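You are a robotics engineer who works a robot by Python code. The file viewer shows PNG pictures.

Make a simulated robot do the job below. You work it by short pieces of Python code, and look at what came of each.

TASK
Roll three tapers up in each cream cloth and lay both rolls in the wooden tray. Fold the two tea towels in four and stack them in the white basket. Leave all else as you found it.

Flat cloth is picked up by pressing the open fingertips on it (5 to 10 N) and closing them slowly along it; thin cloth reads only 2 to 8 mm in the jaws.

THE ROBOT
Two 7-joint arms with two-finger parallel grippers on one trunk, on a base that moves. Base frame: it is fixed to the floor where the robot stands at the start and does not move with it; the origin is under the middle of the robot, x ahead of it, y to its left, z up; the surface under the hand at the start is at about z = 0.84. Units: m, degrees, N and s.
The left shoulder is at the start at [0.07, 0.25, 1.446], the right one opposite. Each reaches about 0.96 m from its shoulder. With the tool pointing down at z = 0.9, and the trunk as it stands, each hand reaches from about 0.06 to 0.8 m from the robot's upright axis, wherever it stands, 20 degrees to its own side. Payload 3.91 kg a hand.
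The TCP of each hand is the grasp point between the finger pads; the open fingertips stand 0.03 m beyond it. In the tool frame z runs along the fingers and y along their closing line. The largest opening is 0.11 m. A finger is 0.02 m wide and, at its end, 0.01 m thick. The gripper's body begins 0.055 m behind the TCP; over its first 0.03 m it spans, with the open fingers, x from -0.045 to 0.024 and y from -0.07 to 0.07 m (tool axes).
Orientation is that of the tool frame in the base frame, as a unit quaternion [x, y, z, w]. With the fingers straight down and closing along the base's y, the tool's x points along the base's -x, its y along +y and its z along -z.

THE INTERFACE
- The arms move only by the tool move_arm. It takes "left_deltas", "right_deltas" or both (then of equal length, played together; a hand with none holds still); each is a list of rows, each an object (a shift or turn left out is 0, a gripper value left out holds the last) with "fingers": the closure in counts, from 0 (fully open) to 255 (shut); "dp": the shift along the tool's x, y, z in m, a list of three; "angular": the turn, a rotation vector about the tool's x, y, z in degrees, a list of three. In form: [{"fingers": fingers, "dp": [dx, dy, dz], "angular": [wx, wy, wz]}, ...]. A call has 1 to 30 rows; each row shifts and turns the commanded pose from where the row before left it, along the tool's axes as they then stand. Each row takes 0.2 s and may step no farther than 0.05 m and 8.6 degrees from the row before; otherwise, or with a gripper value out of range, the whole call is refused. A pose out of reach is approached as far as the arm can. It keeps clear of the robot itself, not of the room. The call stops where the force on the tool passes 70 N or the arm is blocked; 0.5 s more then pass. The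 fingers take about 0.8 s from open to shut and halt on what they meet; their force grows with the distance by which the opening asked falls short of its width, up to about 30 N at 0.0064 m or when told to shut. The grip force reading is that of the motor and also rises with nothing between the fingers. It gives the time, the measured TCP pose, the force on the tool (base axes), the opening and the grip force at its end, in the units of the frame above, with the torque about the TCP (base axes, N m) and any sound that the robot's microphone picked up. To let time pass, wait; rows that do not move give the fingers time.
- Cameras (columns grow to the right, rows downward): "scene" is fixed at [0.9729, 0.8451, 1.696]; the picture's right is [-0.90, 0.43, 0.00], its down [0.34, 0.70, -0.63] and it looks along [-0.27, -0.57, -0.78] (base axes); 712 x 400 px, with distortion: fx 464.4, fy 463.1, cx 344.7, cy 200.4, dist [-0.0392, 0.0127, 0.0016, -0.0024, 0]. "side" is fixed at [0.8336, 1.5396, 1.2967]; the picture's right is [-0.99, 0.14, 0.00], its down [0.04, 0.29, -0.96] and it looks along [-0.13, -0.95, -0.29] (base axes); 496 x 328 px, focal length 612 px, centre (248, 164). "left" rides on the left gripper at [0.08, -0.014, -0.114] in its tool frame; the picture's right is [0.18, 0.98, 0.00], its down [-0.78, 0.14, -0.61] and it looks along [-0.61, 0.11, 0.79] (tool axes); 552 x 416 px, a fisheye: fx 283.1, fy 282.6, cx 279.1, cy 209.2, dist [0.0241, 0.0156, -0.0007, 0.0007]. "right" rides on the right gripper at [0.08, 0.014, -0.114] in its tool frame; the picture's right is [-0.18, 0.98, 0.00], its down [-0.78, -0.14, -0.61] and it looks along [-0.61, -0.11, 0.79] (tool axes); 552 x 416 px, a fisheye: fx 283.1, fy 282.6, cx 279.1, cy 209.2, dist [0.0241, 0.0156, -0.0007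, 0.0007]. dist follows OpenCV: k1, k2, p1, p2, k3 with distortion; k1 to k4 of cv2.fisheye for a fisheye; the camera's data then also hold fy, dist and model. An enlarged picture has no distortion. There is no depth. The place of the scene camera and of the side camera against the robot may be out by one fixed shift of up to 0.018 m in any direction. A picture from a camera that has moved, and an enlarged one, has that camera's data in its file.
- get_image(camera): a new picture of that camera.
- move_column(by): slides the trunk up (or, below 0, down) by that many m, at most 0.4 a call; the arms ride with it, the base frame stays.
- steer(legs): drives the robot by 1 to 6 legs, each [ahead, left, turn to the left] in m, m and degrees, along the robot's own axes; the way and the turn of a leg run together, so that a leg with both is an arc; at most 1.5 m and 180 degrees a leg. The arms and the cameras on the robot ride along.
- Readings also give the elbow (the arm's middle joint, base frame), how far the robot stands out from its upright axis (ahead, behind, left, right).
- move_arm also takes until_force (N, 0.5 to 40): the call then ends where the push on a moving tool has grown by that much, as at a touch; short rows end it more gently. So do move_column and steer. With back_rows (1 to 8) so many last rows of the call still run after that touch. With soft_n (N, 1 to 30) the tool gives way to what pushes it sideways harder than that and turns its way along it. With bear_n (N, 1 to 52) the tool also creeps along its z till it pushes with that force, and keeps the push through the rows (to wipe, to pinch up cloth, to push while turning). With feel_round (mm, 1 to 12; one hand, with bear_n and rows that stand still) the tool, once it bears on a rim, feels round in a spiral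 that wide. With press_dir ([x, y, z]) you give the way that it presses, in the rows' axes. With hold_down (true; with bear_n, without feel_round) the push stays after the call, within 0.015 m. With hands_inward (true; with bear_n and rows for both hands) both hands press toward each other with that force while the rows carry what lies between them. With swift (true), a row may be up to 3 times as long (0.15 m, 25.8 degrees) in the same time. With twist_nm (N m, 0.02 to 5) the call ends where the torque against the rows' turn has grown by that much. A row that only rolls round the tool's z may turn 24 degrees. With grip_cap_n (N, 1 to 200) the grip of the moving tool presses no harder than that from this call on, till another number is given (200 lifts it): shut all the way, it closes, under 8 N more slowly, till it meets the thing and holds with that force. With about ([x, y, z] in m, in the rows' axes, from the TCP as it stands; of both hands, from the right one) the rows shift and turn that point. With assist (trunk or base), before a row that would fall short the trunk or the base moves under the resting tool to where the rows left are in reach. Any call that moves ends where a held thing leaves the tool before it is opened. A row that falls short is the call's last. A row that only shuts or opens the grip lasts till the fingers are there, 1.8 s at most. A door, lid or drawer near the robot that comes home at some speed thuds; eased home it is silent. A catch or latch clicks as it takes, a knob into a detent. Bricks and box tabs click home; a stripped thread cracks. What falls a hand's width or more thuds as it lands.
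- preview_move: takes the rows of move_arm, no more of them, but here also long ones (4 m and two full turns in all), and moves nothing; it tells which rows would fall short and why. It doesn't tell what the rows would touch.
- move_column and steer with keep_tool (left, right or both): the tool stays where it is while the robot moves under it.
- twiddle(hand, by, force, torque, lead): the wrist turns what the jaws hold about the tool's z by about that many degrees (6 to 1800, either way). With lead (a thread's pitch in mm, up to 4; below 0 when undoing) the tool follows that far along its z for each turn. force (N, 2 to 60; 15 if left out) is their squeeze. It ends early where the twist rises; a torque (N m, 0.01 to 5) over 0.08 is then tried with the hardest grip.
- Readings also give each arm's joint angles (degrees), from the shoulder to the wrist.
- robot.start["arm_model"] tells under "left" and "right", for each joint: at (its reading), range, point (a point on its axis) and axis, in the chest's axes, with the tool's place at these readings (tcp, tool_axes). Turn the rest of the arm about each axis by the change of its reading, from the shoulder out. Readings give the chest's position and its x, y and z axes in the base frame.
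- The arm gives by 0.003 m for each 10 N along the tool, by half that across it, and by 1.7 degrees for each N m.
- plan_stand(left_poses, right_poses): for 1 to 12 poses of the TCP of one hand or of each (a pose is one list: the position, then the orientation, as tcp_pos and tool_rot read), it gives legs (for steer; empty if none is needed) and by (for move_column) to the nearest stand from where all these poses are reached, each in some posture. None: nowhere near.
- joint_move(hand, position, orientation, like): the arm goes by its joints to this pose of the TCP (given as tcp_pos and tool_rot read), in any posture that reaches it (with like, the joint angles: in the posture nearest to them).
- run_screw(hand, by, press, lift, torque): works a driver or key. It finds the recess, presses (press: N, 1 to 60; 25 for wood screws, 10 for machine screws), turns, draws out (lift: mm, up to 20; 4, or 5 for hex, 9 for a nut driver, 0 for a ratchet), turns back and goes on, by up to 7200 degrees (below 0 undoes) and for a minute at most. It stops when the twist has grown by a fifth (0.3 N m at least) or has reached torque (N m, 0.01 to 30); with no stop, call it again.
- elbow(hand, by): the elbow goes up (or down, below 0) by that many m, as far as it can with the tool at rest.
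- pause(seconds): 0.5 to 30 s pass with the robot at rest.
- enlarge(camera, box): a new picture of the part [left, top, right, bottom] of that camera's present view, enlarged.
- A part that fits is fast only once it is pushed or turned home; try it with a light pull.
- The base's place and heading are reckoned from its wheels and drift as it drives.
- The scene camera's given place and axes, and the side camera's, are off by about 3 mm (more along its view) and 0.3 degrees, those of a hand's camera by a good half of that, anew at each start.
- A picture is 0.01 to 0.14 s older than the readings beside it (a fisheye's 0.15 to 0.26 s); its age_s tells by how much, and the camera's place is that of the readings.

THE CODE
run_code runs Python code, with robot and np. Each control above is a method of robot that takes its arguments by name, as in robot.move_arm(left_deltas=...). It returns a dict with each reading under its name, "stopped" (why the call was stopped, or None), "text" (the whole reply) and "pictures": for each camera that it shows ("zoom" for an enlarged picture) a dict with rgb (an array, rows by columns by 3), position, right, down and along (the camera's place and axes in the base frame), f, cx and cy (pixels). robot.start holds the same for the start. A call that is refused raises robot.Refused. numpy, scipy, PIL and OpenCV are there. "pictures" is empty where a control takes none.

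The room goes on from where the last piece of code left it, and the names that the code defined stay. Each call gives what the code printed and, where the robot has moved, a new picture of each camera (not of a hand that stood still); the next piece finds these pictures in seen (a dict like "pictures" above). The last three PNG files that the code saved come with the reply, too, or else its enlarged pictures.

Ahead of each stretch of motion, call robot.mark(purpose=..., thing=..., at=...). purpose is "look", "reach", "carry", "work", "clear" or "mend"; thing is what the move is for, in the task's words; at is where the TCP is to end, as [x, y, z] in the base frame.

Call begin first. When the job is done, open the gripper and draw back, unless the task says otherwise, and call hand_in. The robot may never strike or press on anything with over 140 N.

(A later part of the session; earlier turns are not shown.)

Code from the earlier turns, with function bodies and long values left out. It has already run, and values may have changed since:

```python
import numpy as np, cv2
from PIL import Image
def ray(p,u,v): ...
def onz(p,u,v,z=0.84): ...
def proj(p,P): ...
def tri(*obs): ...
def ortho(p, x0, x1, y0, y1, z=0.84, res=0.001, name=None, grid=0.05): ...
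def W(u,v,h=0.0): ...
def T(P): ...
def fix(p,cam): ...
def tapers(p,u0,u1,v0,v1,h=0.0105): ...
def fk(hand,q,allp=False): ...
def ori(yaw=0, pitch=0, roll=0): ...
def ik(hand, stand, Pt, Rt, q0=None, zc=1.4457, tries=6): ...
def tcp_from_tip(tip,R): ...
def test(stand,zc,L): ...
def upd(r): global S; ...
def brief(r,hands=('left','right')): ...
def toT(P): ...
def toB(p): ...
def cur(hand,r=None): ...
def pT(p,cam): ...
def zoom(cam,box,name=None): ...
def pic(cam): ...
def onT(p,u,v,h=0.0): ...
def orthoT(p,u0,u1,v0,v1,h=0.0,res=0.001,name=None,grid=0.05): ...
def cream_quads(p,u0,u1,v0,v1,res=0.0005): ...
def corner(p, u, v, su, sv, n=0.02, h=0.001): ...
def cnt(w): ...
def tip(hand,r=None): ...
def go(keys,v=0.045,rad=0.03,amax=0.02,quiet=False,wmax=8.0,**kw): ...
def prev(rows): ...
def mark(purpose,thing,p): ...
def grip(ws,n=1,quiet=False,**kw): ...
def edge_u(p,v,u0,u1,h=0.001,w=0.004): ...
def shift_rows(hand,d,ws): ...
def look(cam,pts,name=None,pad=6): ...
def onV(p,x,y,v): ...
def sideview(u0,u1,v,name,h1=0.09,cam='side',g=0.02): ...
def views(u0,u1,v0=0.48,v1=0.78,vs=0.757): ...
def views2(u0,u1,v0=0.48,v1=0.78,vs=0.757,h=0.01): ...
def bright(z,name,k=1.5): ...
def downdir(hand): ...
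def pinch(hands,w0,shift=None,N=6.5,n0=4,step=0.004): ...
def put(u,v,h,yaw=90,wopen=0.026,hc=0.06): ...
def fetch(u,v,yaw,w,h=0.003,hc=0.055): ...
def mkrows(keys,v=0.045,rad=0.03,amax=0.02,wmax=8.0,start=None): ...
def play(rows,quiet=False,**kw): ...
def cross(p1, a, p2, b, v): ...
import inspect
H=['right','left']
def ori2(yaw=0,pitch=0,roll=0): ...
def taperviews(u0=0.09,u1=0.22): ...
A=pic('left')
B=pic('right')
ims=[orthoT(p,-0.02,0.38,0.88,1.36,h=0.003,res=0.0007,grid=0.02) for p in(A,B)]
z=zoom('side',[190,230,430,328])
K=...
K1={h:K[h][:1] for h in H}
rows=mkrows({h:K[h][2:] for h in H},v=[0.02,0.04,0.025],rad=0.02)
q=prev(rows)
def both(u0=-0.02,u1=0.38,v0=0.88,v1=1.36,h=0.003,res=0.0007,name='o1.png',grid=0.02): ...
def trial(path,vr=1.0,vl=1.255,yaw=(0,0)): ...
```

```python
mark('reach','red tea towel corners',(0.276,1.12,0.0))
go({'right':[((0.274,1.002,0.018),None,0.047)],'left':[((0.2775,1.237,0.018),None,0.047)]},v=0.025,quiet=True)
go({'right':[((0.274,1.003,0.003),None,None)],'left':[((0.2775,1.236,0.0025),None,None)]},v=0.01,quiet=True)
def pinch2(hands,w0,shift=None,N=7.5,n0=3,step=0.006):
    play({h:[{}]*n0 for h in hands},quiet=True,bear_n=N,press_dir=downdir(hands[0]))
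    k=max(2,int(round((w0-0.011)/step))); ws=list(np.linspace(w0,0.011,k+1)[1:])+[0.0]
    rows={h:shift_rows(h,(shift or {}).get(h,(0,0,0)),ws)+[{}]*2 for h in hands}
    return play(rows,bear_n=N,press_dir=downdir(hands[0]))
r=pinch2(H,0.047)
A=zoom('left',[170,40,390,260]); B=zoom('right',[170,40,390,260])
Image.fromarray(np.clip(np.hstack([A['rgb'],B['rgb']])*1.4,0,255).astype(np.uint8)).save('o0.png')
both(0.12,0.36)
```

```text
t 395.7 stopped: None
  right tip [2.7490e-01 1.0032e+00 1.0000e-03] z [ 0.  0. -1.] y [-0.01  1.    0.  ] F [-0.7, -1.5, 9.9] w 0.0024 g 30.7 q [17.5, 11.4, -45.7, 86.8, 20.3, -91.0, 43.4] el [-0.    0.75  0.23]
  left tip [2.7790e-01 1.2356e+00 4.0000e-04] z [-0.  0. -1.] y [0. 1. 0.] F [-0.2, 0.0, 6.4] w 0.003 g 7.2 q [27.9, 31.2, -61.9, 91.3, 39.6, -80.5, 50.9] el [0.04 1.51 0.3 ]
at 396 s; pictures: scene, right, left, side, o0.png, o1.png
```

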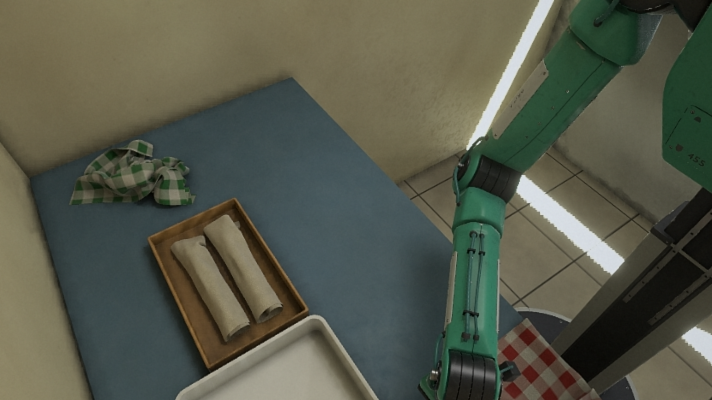

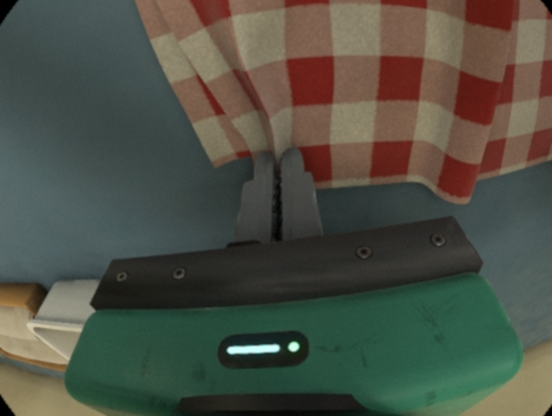

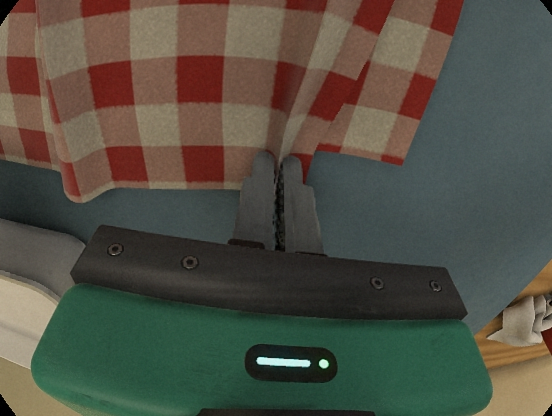

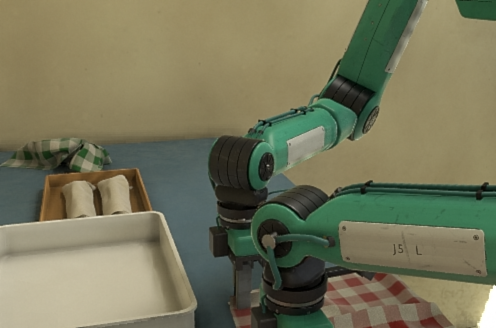

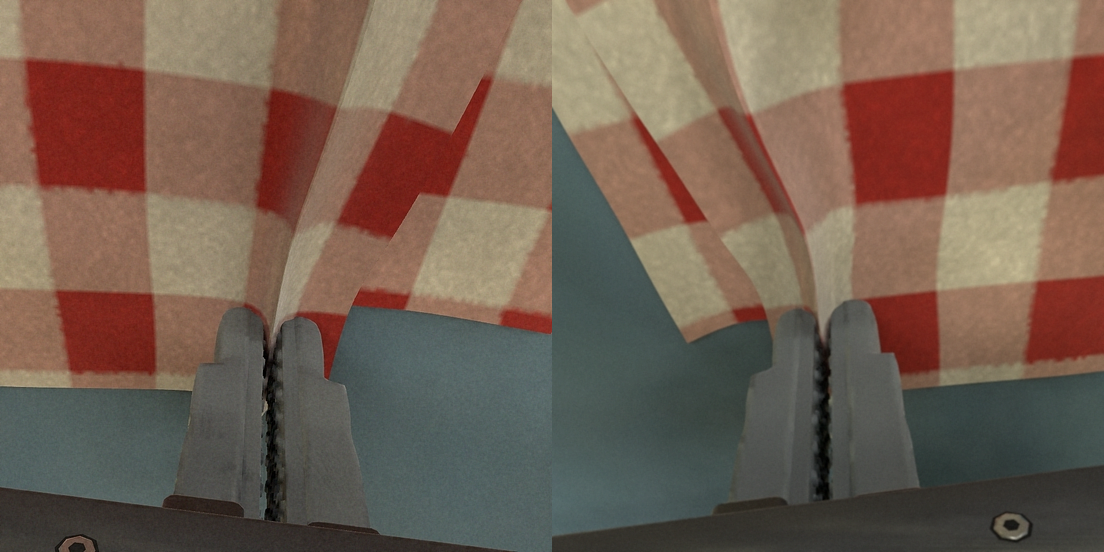

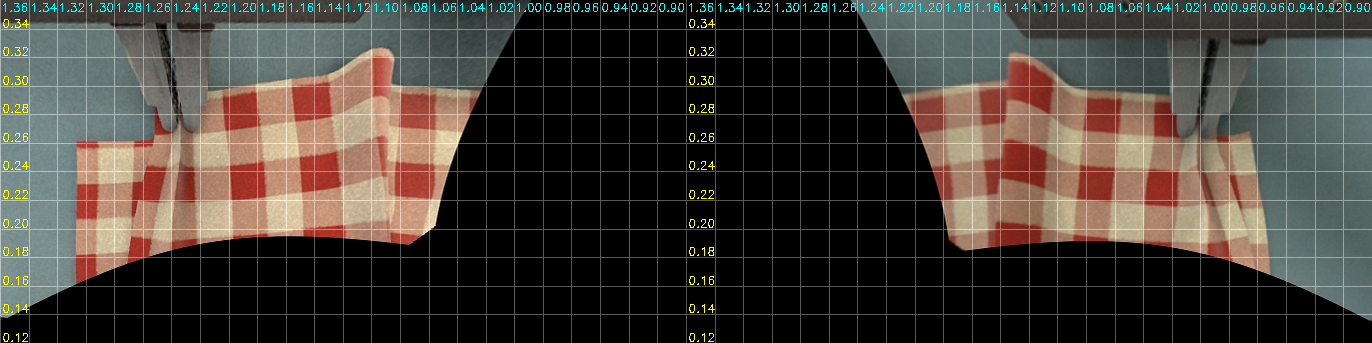

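```python
for pa in [(-30,5,40),(-20,12,42),(-40,15,45),(-10,20,45)]:
    print(pa); trial([(0.275,0.02,0),(0.29,0.3,pa[0]/2),(0.33,0.57,pa[0]),(0.19,0.425,pa[1]),(0.035,0.26,pa[2]),(0.2,0.13,20),(0.29,0.02,5)],vr=0.97,vl=1.225)
```

```text
(-30, 5, 40)
33 rows: every row is in reach
(-20, 12, 42)
33 rows: every row is in reach
(-40, 15, 45)
35 rows: every row is in reach
(-10, 20, 45)
33 rows: every row is in reach
at 396 s; pictures: scene, side
```

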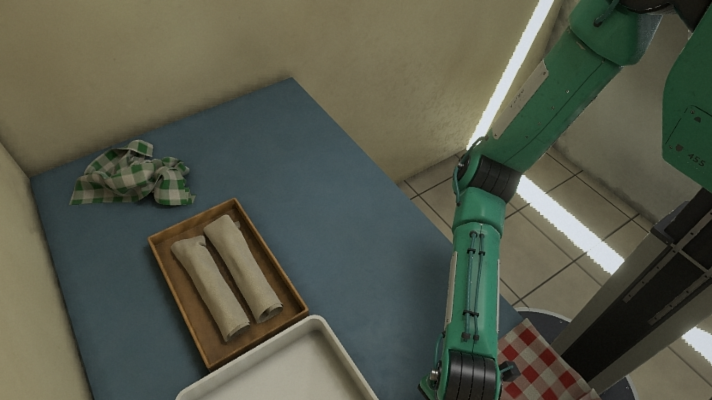

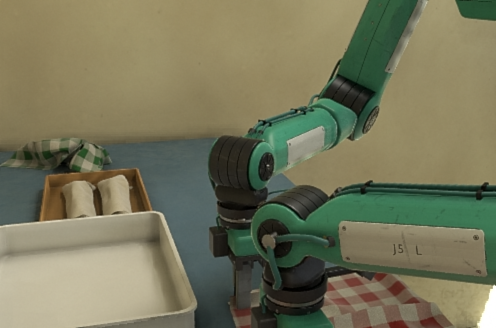

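```python
mark('work','red tea towel (fold in half)',(0.33,1.0975,0.57))
up=[(0.274,0.05,0,0.3),(0.28,0.30,-12,1),(0.325,0.53,-24,1),(0.33,0.572,-25,1)]
K={'right':[((u,1.003+(0.9705-1.003)*f,h),ori(0,p),0.0) for u,h,p,f in up],'left':[((u+0.002,1.2356+(1.2245-1.2356)*f,h),ori(0,p),0.0) for u,h,p,f in up]}
rows=mkrows(K,v=[0.02,0.042,0.042,0.02],rad=0.03,amax=0.01); q=prev(rows); assert 'every row' in q['text']
r=play(rows)
```

```text
19 rows: every row is in reach
t 400.5 stopped: None
  right tip [0.3291 0.9681 0.5691] z [ 0.42  0.   -0.91] y [-0.  1.  0.] F [0.5, -0.2, -0.1] w 0.0024 g 30.2 q [102.3, 34.1, -76.0, 118.8, 83.9, -100.6, 82.8] el [0.2  0.61 0.68]
  left tip [0.3314 1.2237 0.5682] z [ 0.42 -0.   -0.91] y [ 0.  1. -0.] F [0.1, -0.3, -0.6] w 0.0028 g 7.1 q [99.5, 42.3, -72.7, 121.2, 83.8, -101.5, 76.3] el [0.17 1.57 0.66]
at 401 s; pictures: scene, right, left, side
```

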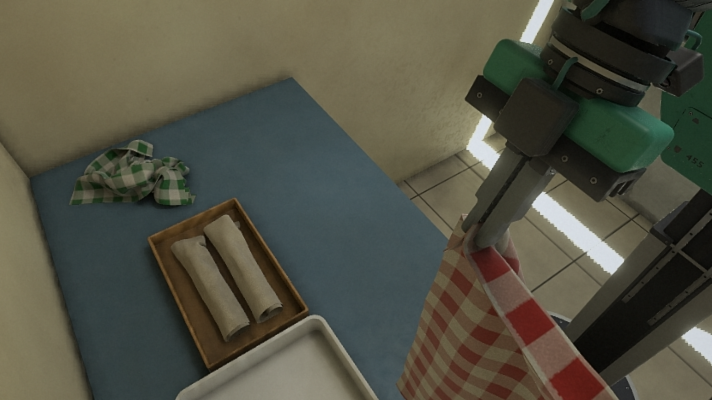

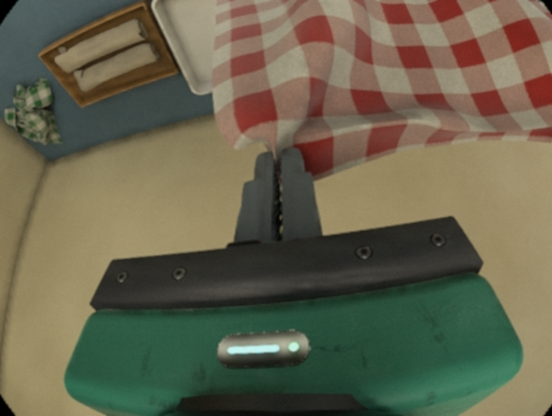

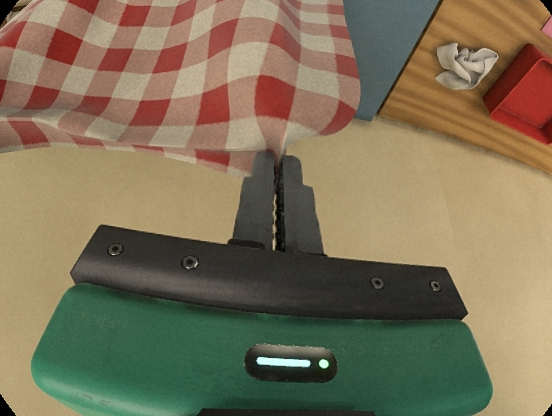

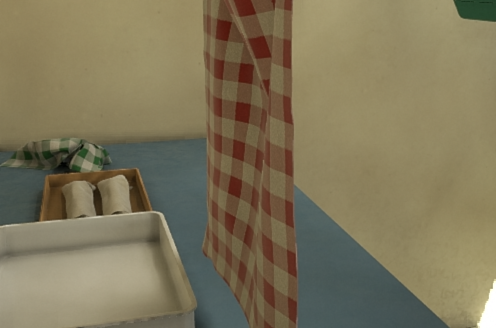

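```python
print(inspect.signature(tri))
z=zoom('side',[180,200,320,328]); bright(z,'z2.png',1.4)
G1=zoom('right',[0,70,80,160]); bright(G1,'zr.png',1.7)
ps=pic('side'); pc=pic('scene')
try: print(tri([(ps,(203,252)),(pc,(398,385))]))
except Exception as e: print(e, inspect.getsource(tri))
zs=zoom('scene',[370,300,470,400]); bright(zs,'z3.png',1.6)
```

```text
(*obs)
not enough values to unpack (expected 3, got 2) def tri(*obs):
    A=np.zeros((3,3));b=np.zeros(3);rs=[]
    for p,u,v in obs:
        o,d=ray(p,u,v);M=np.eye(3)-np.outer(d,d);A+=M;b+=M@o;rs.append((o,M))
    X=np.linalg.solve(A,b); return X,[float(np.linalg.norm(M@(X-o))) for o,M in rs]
at 402 s; pictures: z2.png, zr.png, z3.png
```

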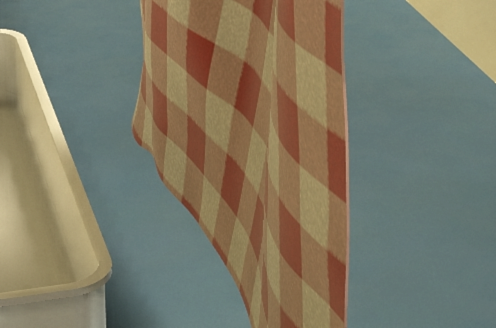

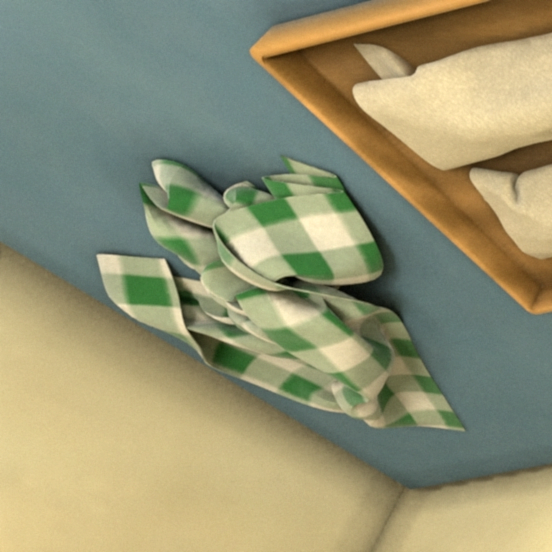

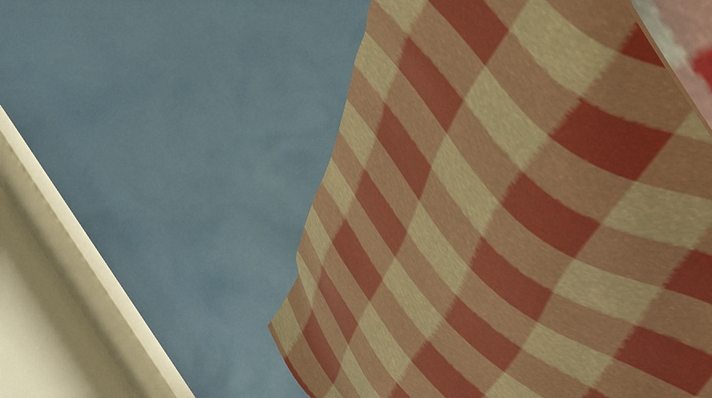

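```python
print(tri((z,132,132),(zs,268,326)))
for px in [(262,328),(346,328),(346,100),(275,20)]:
    print(px,[onV(z,*px,v).round(3) for v in (1.1,1.2,1.27)])
```

```text
(array([0.30725023, 0.91938072, 0.0550744 ]), [0.00036906877888336716, 0.0003690687788834604])
(262, 328) [array([0.277, 1.1  , 0.021]), array([0.306, 1.2  , 0.085]), array([0.326, 1.27 , 0.13 ])]
(346, 328) [array([0.23 , 1.1  , 0.013]), array([0.266, 1.2  , 0.079]), array([0.291, 1.27 , 0.125])]
(346, 100) [array([0.233, 1.1  , 0.144]), array([0.268, 1.2  , 0.191]), array([0.293, 1.27 , 0.223])]
(275, 20) [array([0.271, 1.1  , 0.191]), array([0.301, 1.2  , 0.231]), array([0.322, 1.27 , 0.259])]
at 402 s; pictures: none, as the robot has not moved
```

```python
mark('work','red tea towel (fold in half)',(0.296,1.0975,0.005))
dn=[(0.362,0.545,-25),(0.335,0.50,-18),(0.205,0.385,8),(0.05,0.238,40),(0.15,0.212,28),(0.235,0.128,10)]
K={'right':[((u,0.9695,h),ori(0,p),None) for u,h,p in dn],'left':[((u+0.001,1.2245,h),ori(0,p),None) for u,h,p in dn]}
rows=mkrows(K,v=[0.015,0.02,0.03,0.03,0.025,0.025],rad=0.008,amax=0.008); q=prev(rows); assert 'every row' in q['text']
r=play(rows)
both(0.0,0.40)
z=zoom('side',[180,150,496,328]); bright(z,'z2.png',1.4)
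```

```text
29 rows: every row is in reach
t 409.2 stopped: None
  right tip [0.2345 0.9708 0.1278] z [-0.17  0.   -0.98] y [-0.01  1.    0.  ] F [0.0, -0.1, 0.2] w 0.0024 g 30.1 q [63.3, 31.5, -97.5, 104.8, 71.5, -78.1, 75.7] el [0.18 0.62 0.44]
  left tip [0.2346 1.2252 0.1281] z [-0.18  0.   -0.98] y [ 0.  1. -0.] F [0.0, -0.2, -0.1] w 0.0028 g 7.2 q [60.7, 40.0, -94.2, 107.6, 70.5, -79.1, 69.7] el [0.14 1.56 0.45]
at 409 s; pictures: scene, right, left, side, o1.png, z2.png
```

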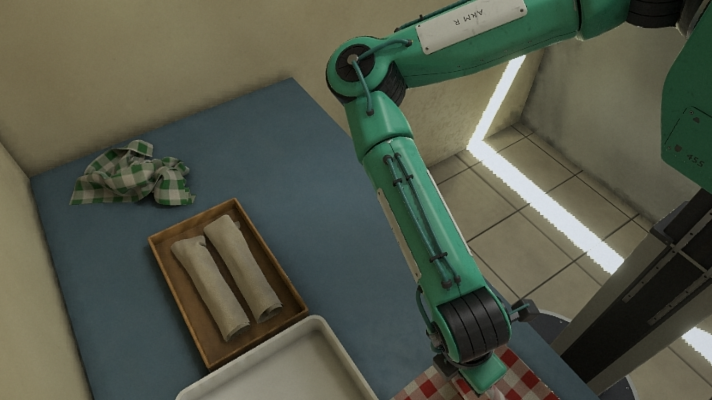

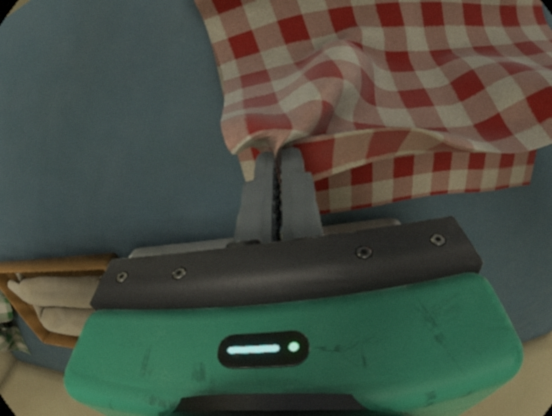

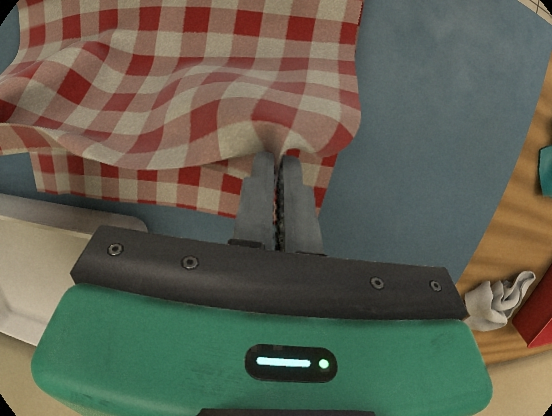

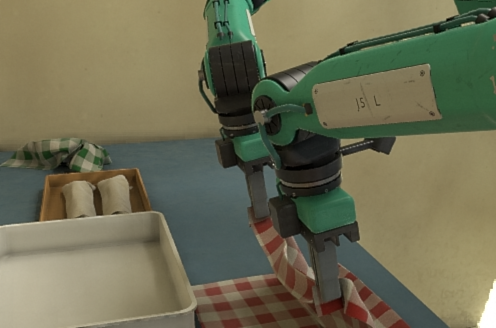

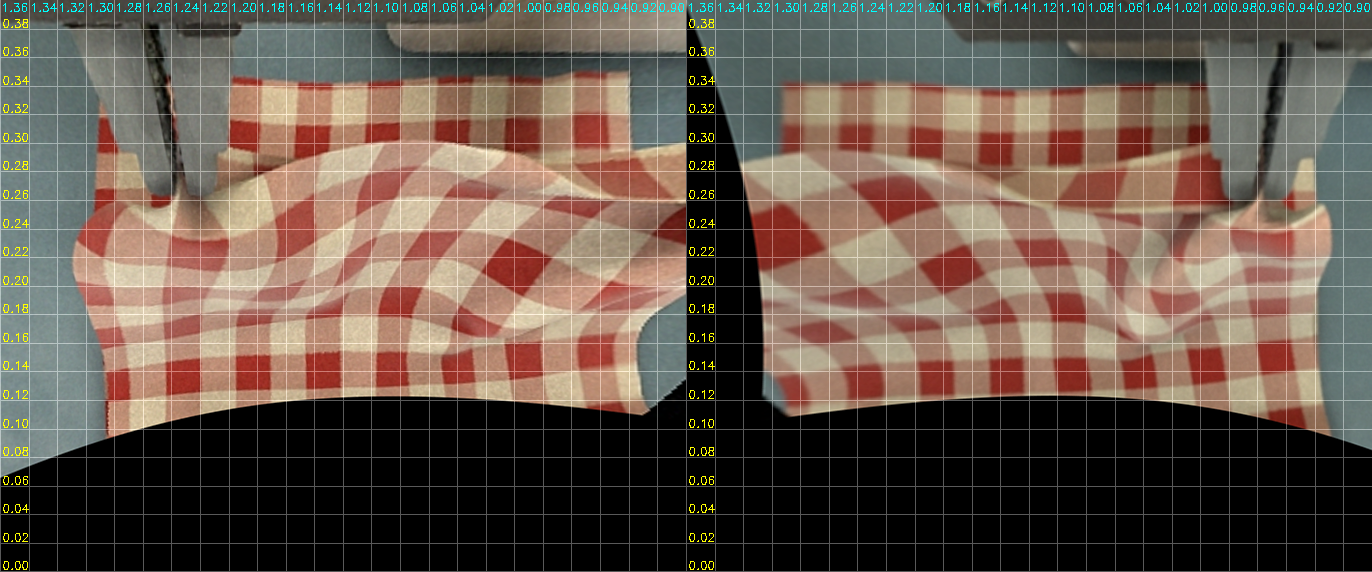

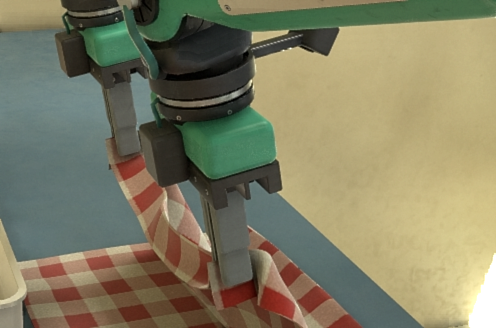

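```python
zs=zoom('scene',[440,320,580,400]); bright(zs,'z3.png',1.6)
im=orthoT(zs,0.0,0.22,0.88,1.08,h=0.004,res=0.0003,grid=0.01); Image.fromarray(np.clip(im*1.6,0,255).astype(np.uint8)).save('o0.png')
both(0.08,0.30,res=0.0007,grid=0.01,h=0.004)
```

```text
at 409 s; pictures: z3.png, o0.png, o1.png
```

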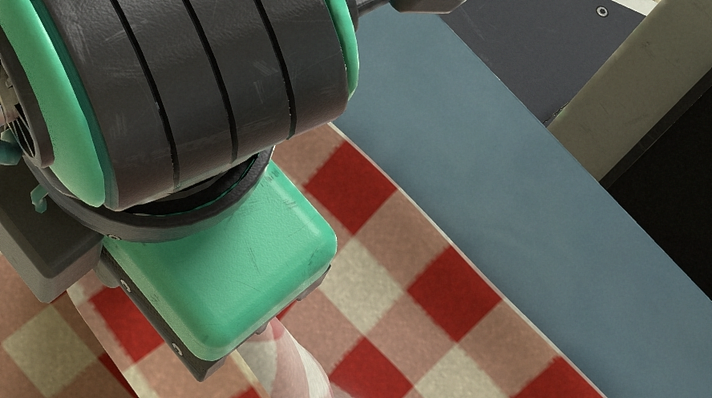

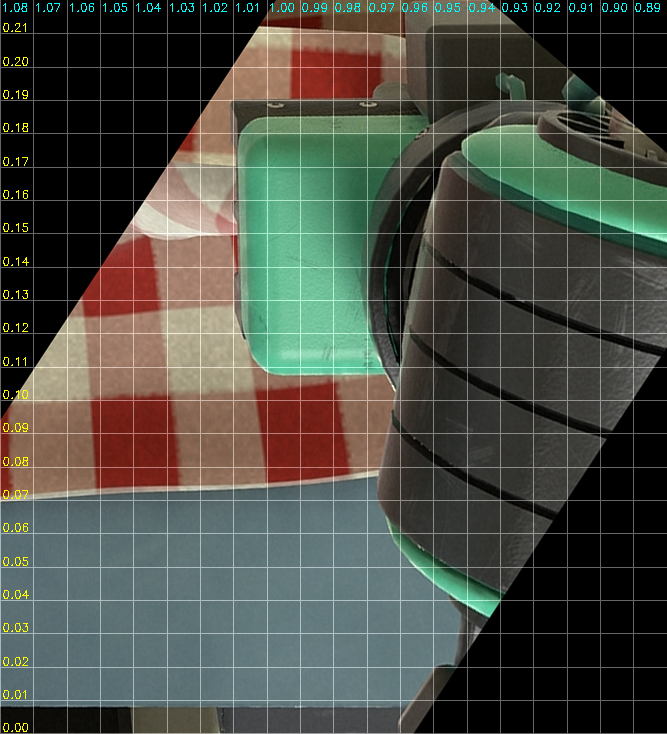

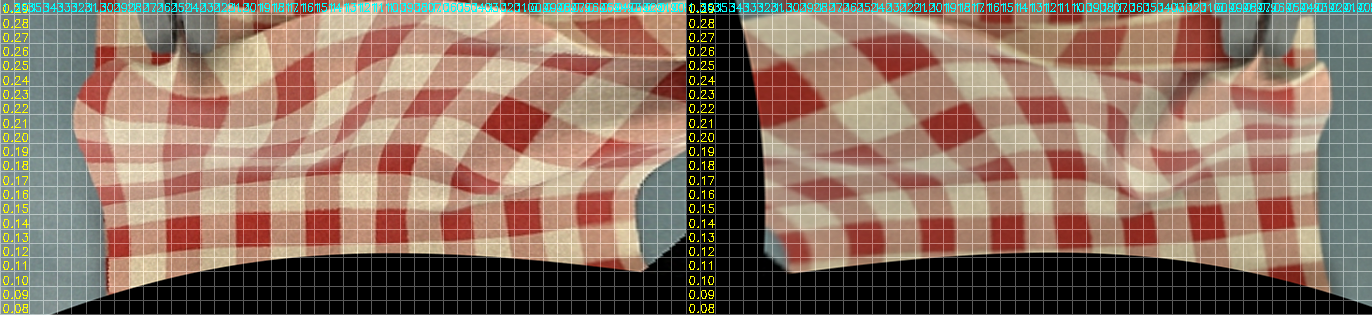

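```python
dn=[(0.15,0.222,24),(0.055,0.258,40),(0.022,0.218,43),(0.105,0.208,32),(0.205,0.122,12)]
K={'right':[((u,0.974,h),ori(0,p),None) for u,h,p in dn],'left':[((u+0.001,1.229,h),ori(0,p),None) for u,h,p in dn]}
rows=mkrows(K,v=[0.03,0.025,0.015,0.02,0.025],rad=0.008,amax=0.01); q=prev(rows); assert 'every row' in q['text']
r=play(rows)
zs=zoom('scene',[440,300,600,400])
im=orthoT(zs,0.0,0.22,0.88,1.08,h=0.004,res=0.0003,grid=0.01); Image.fromarray(np.clip(im*1.6,0,255).astype(np.uint8)).save('o0.png')
both(0.04,0.38,res=0.0007,grid=0.02,h=0.004)
```

```text
24 rows: every row is in reach
t 414.4 stopped: None
  right tip [0.2059 0.9736 0.1223] z [-0.21 -0.   -0.98] y [-0.01  1.    0.  ] F [0.0, 0.1, 0.2] w 0.0024 g 30.3 q [61.8, 31.6, -98.3, 107.1, 71.3, -78.4, 78.1] el [0.18 0.62 0.44]
  left tip [0.2064 1.2294 0.1223] z [-0.21  0.   -0.98] y [0. 1. 0.] F [0.4, -0.3, -0.1] w 0.0028 g 7.4 q [59.5, 41.2, -95.4, 110.2, 70.4, -78.9, 71.3] el [0.14 1.57 0.45]
at 415 s; pictures: scene, right, left, side, o0.png, o1.png
```

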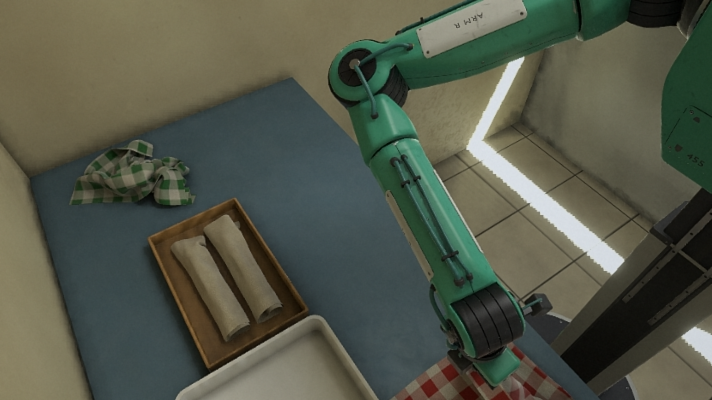

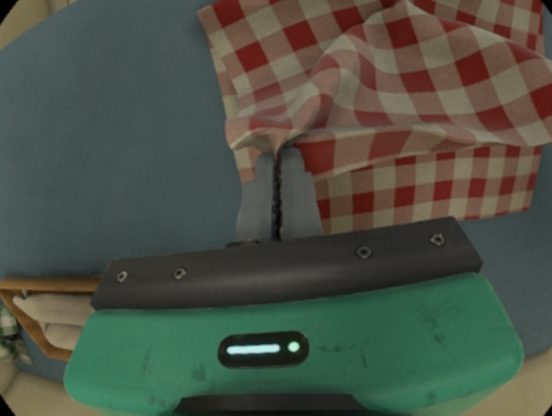

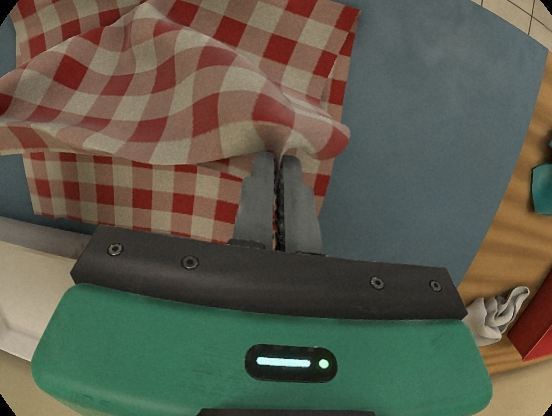

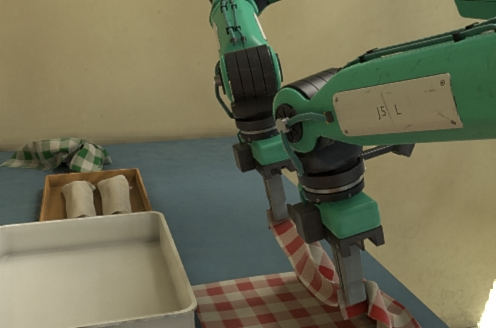

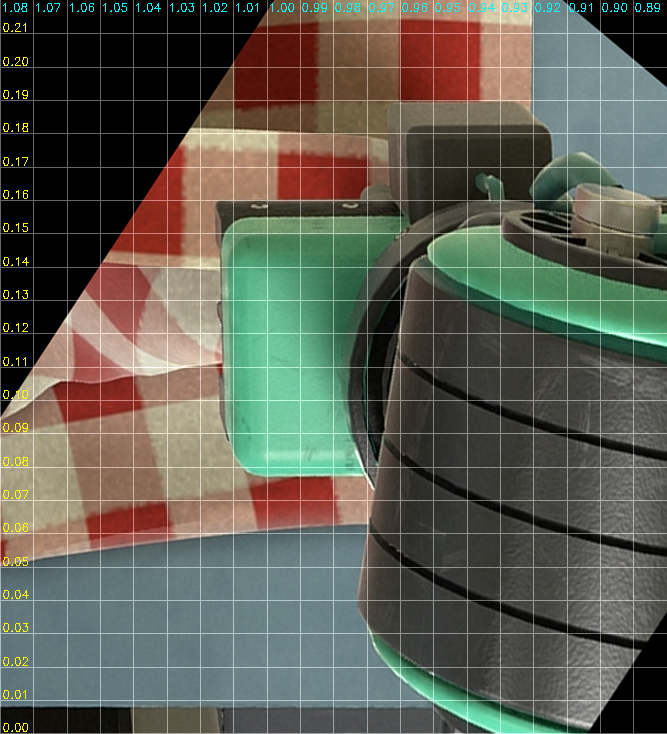

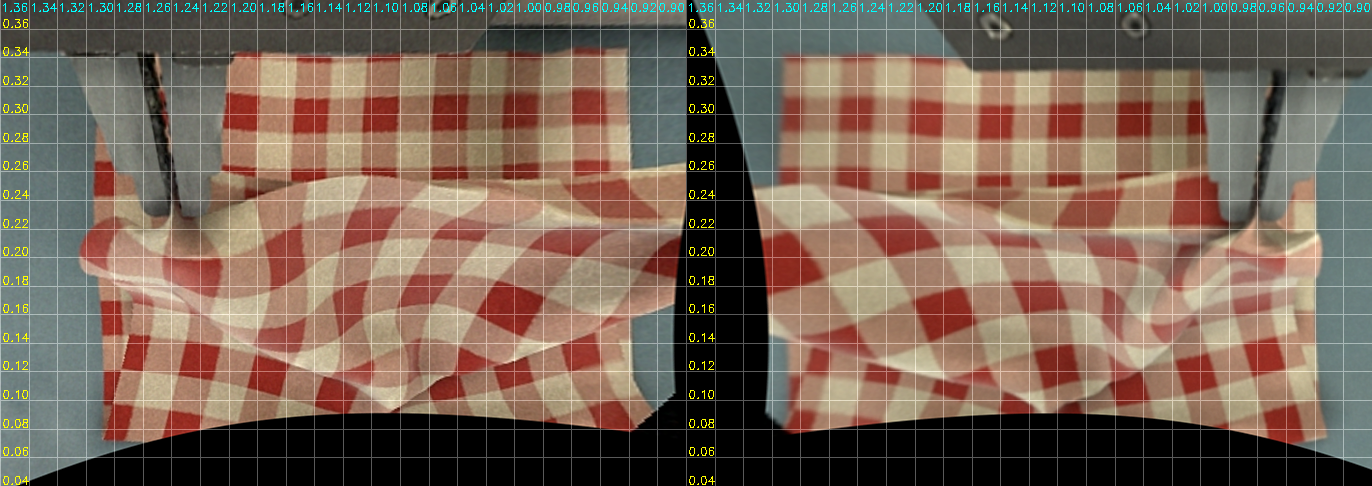

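```python
dn=[(0.285,0.075,4),(0.316,0.03,0),(0.316,0.009,0)]
K={'right':[((u,0.978,h),ori(0,p),None) for u,h,p in dn],'left':[((u+0.001,1.235,h),ori(0,p),None) for u,h,p in dn]}
rows=mkrows(K,v=[0.022,0.014,0.008],rad=0.012,amax=0.01); q=prev(rows); assert 'every row' in q['text']
r=play(rows)
both(0.16,0.38,res=0.0007,grid=0.02,h=0.003)
z=zoom('side',[180,200,496,328]); bright(z,'z2.png',1.4)
A=zoom('left',[120,40,440,260]); B=zoom('right',[120,40,440,260])
Image.fromarray(np.clip(np.hstack([A['rgb'],B['rgb']])*1.4,0,255).astype(np.uint8)).save('o0.png')
```

```text
12 rows: every row is in reach
t 417.7 stopped: None
  right tip [0.3159 0.9787 0.0081] z [ 0.  0. -1.] y [-0.01  1.    0.  ] F [0.2, 0.1, 0.5] w 0.0024 g 30.4 q [57.3, 23.5, -101.2, 83.2, 60.0, -64.1, 69.6] el [0.18 0.67 0.4 ]
  left tip [0.3172 1.2351 0.0093] z [-0.  0. -1.] y [0.01 1.   0.  ] F [-0.1, -0.6, -0.2] w 0.0028 g 7.4 q [54.6, 33.1, -96.6, 86.6, 59.1, -64.2, 62.1] el [0.15 1.52 0.4 ]
at 418 s; pictures: scene, right, left, side, o1.png, z2.png, o0.png
```

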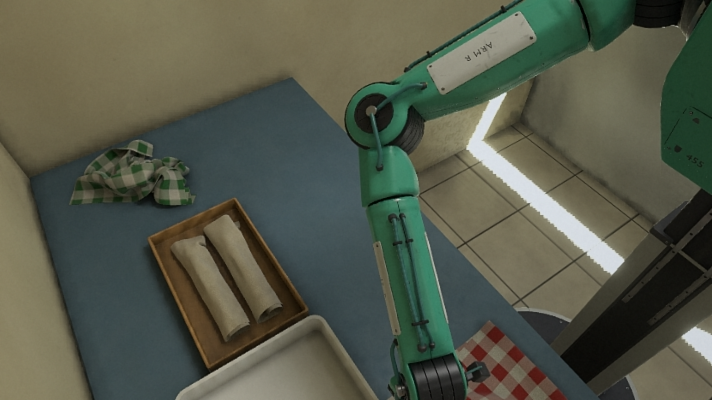

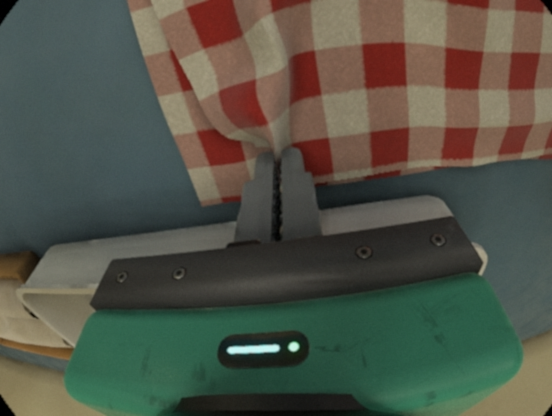

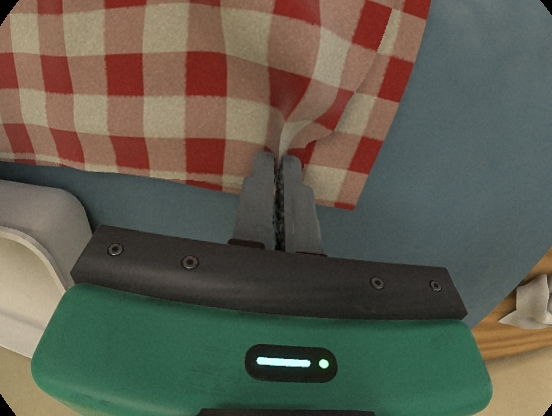

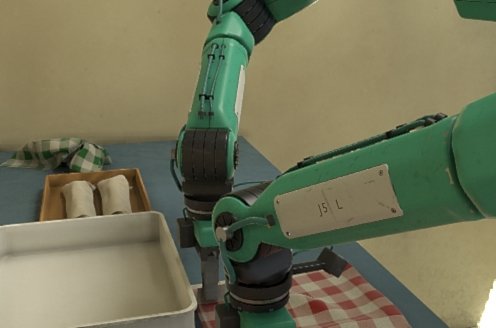

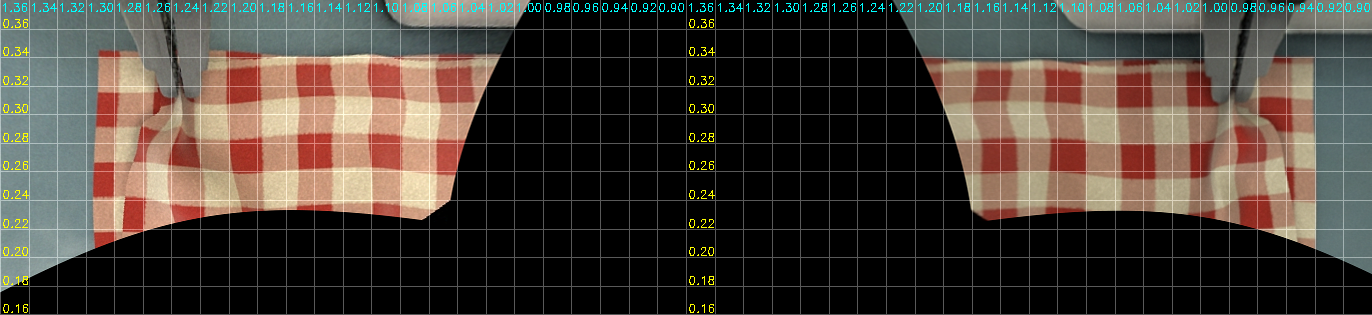

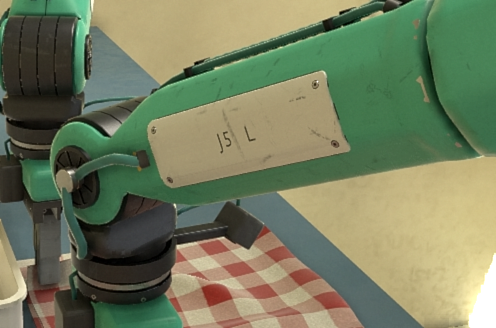

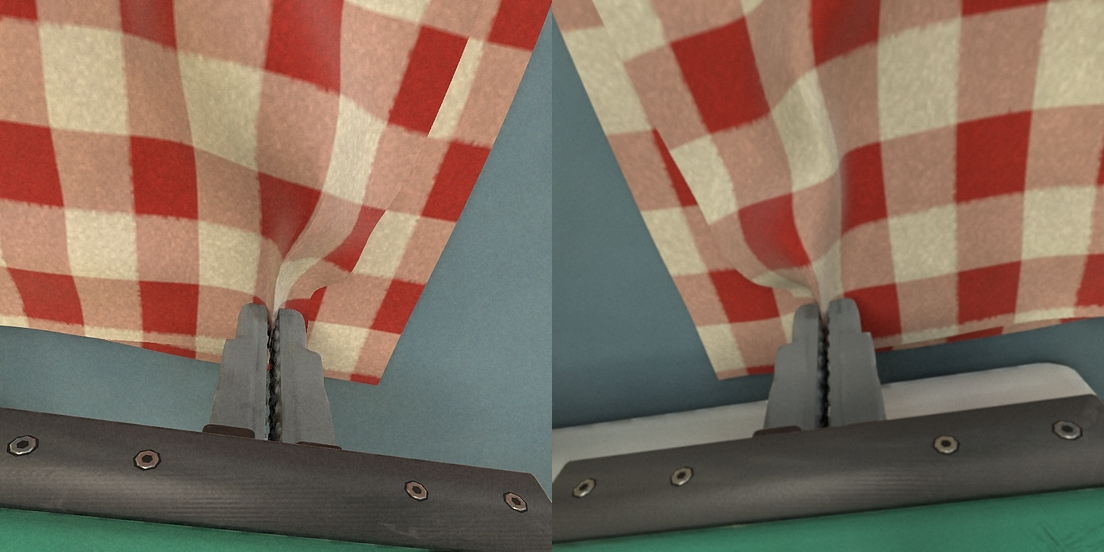

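```python
go({'right':[((0.3065,0.9787,0.006),None,None),((0.3065,0.9787,0.0015),None,None)],'left':[((0.3075,1.235,0.006),None,None),((0.3075,1.235,0.001),None,None)]},v=0.005,rad=0.002,quiet=True)
mark('clear','red tea towel',(0.30,1.1,0.05))
ws=[0.012,0.022,0.032,0.042,0.05]
rows={'right':[{}]*2+shift_rows('right',(0,-0.0225,0),ws),'left':[{}]*2+shift_rows('left',(0,0.0225,0),ws)}
r=play(rows,bear_n=3,press_dir=downdir('right'))
go({'right':[((0.305,0.956,0.045),None,None)],'left':[((0.306,1.2575,0.045),None,None)]},v=0.02,quiet=True)
both(0.16,0.38,res=0.0007,grid=0.02,h=0.003)
A=zoom('left',[30,0,440,260]); B=zoom('right',[120,0,530,260])
Image.fromarray(np.clip(np.hstack([A['rgb'],B['rgb']])*1.4,0,255).astype(np.uint8)).save('o0.png')
```

```text
t 420.8 stopped: None
  right tip [0.3061 0.9572 0.0011] z [ 0.    0.01 -1.  ] y [-0.01  1.    0.01] F [0.2, 1.6, 2.6] w 0.05 g 0.1 q [56.2, 26.3, -101.3, 84.9, 58.8, -63.1, 69.0] el [0.17 0.66 0.4 ]
  left tip [3.0670e-01 1.2563e+00 1.2000e-03] z [-0. -0. -1.] y [ 0.  1. -0.] F [0.4, -2.4, 2.8] w 0.0498 g 0.0 q [53.8, 35.6, -97.4, 87.6, 58.6, -62.1, 61.7] el [0.14 1.53 0.4 ]
at 422 s; pictures: scene, right, left, side, o1.png, o0.png
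```

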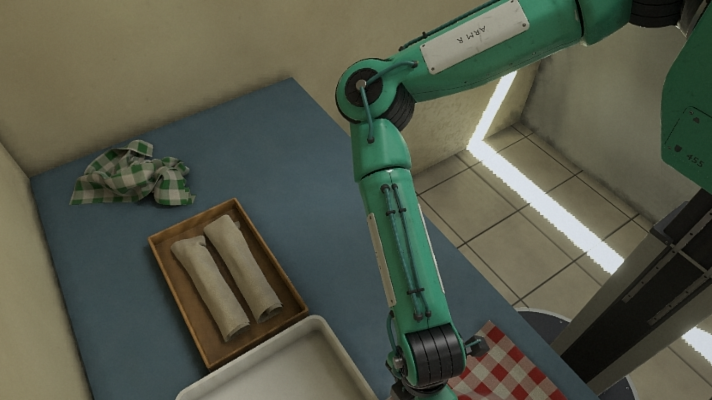

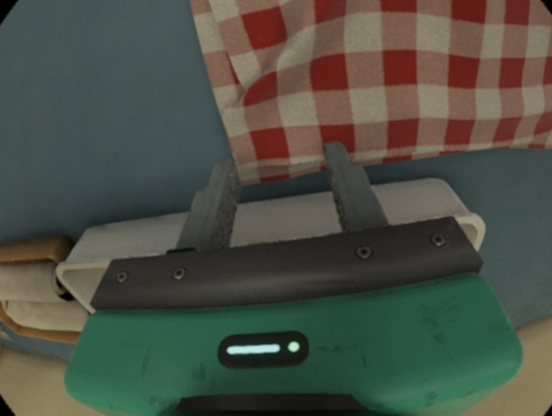

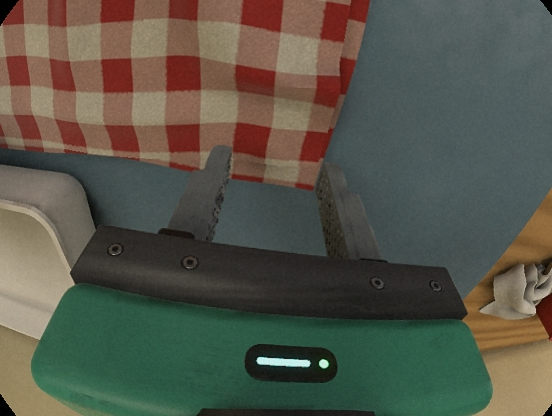

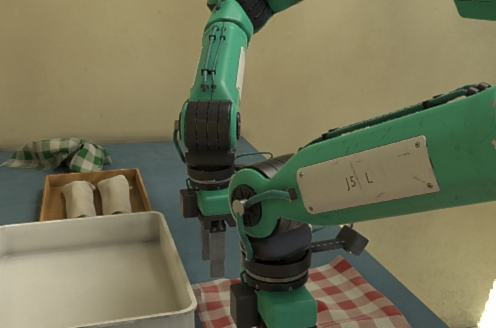

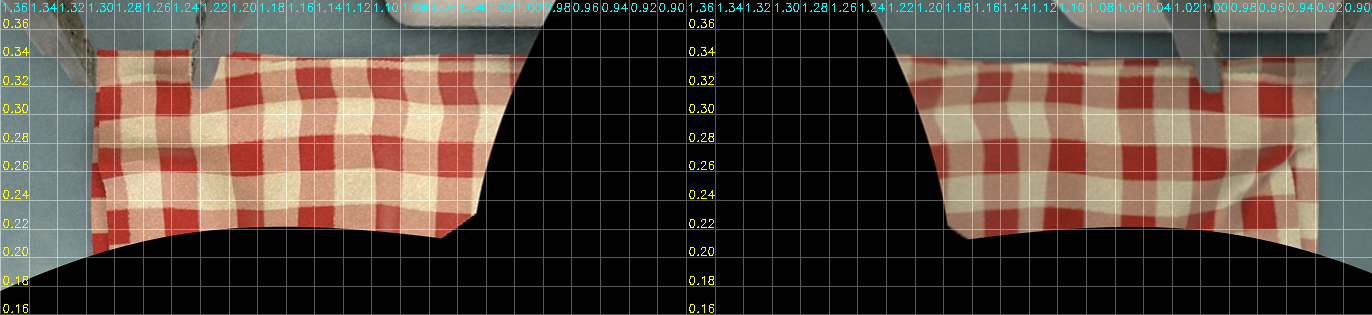

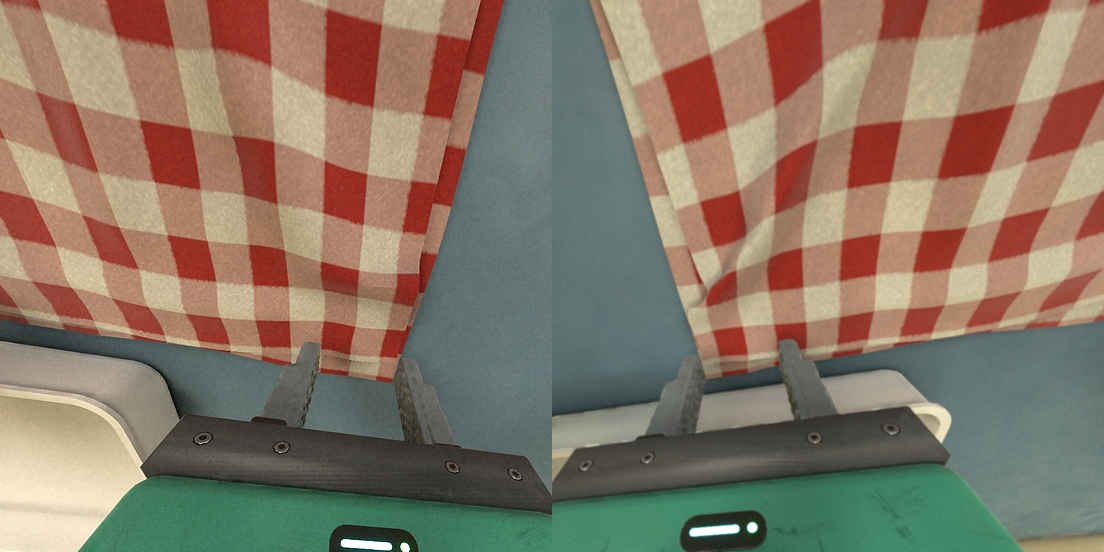

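```python
mark('reach','red tea towel',(0.2,1.1,0.0))
K={'right':[((0.20,0.98,0.07),ori(0,0),0.053),((0.085,1.07,0.07),ori(0,0),0.053),((0.07,1.099,0.045),ori(0,0),0.053)],
   'left':[((0.305,1.22,0.065),ori(0,4),0.053),((0.305,1.13,0.06),ori(0,12),0.053),((0.31,1.101,0.03),ori(0,14),0.053)]}
rows=mkrows(K,v=[0.04,0.04,0.02],rad=0.02); q=prev(rows); assert 'every row' in q['text']
r=play(rows)
both(0.0,0.38,res=0.0007,grid=0.02,h=0.003)
A=zoom('left',[190,90,370,230]); B=zoom('right',[170,40,390,220])
ims=[orthoT(A,0.28,0.36,1.03,1.17,h=0.002,res=0.0002,grid=0.01),orthoT(B,0.02,0.10,1.03,1.17,h=0.005,res=0.0002,grid=0.01)]
Image.fromarray(np.clip(np.hstack(ims)*1.5,0,255).astype(np.uint8)).save('o0.png')
```

```text
10 rows: every row is in reach
t 424.4 stopped: None
  right tip [0.0682 1.0981 0.0449] z [ 0.    0.01 -1.  ] y [-0.    1.    0.01] F [0.3, 0.0, -0.1] w 0.0532 g 0.1 q [46.5, 13.5, -106.8, 108.6, 40.5, -82.3, 105.1] el [0.15 0.74 0.33]
  left tip [0.3098 1.1008 0.029 ] z [-0.25  0.   -0.97] y [0. 1. 0.] F [0.0, -0.2, -0.2] w 0.0532 g 0.1 q [55.9, 14.7, -93.4, 71.6, 73.8, -76.4, 59.4] el [0.19 1.4  0.38]
at 424 s; pictures: scene, right, left, side, o1.png, o0.png
```

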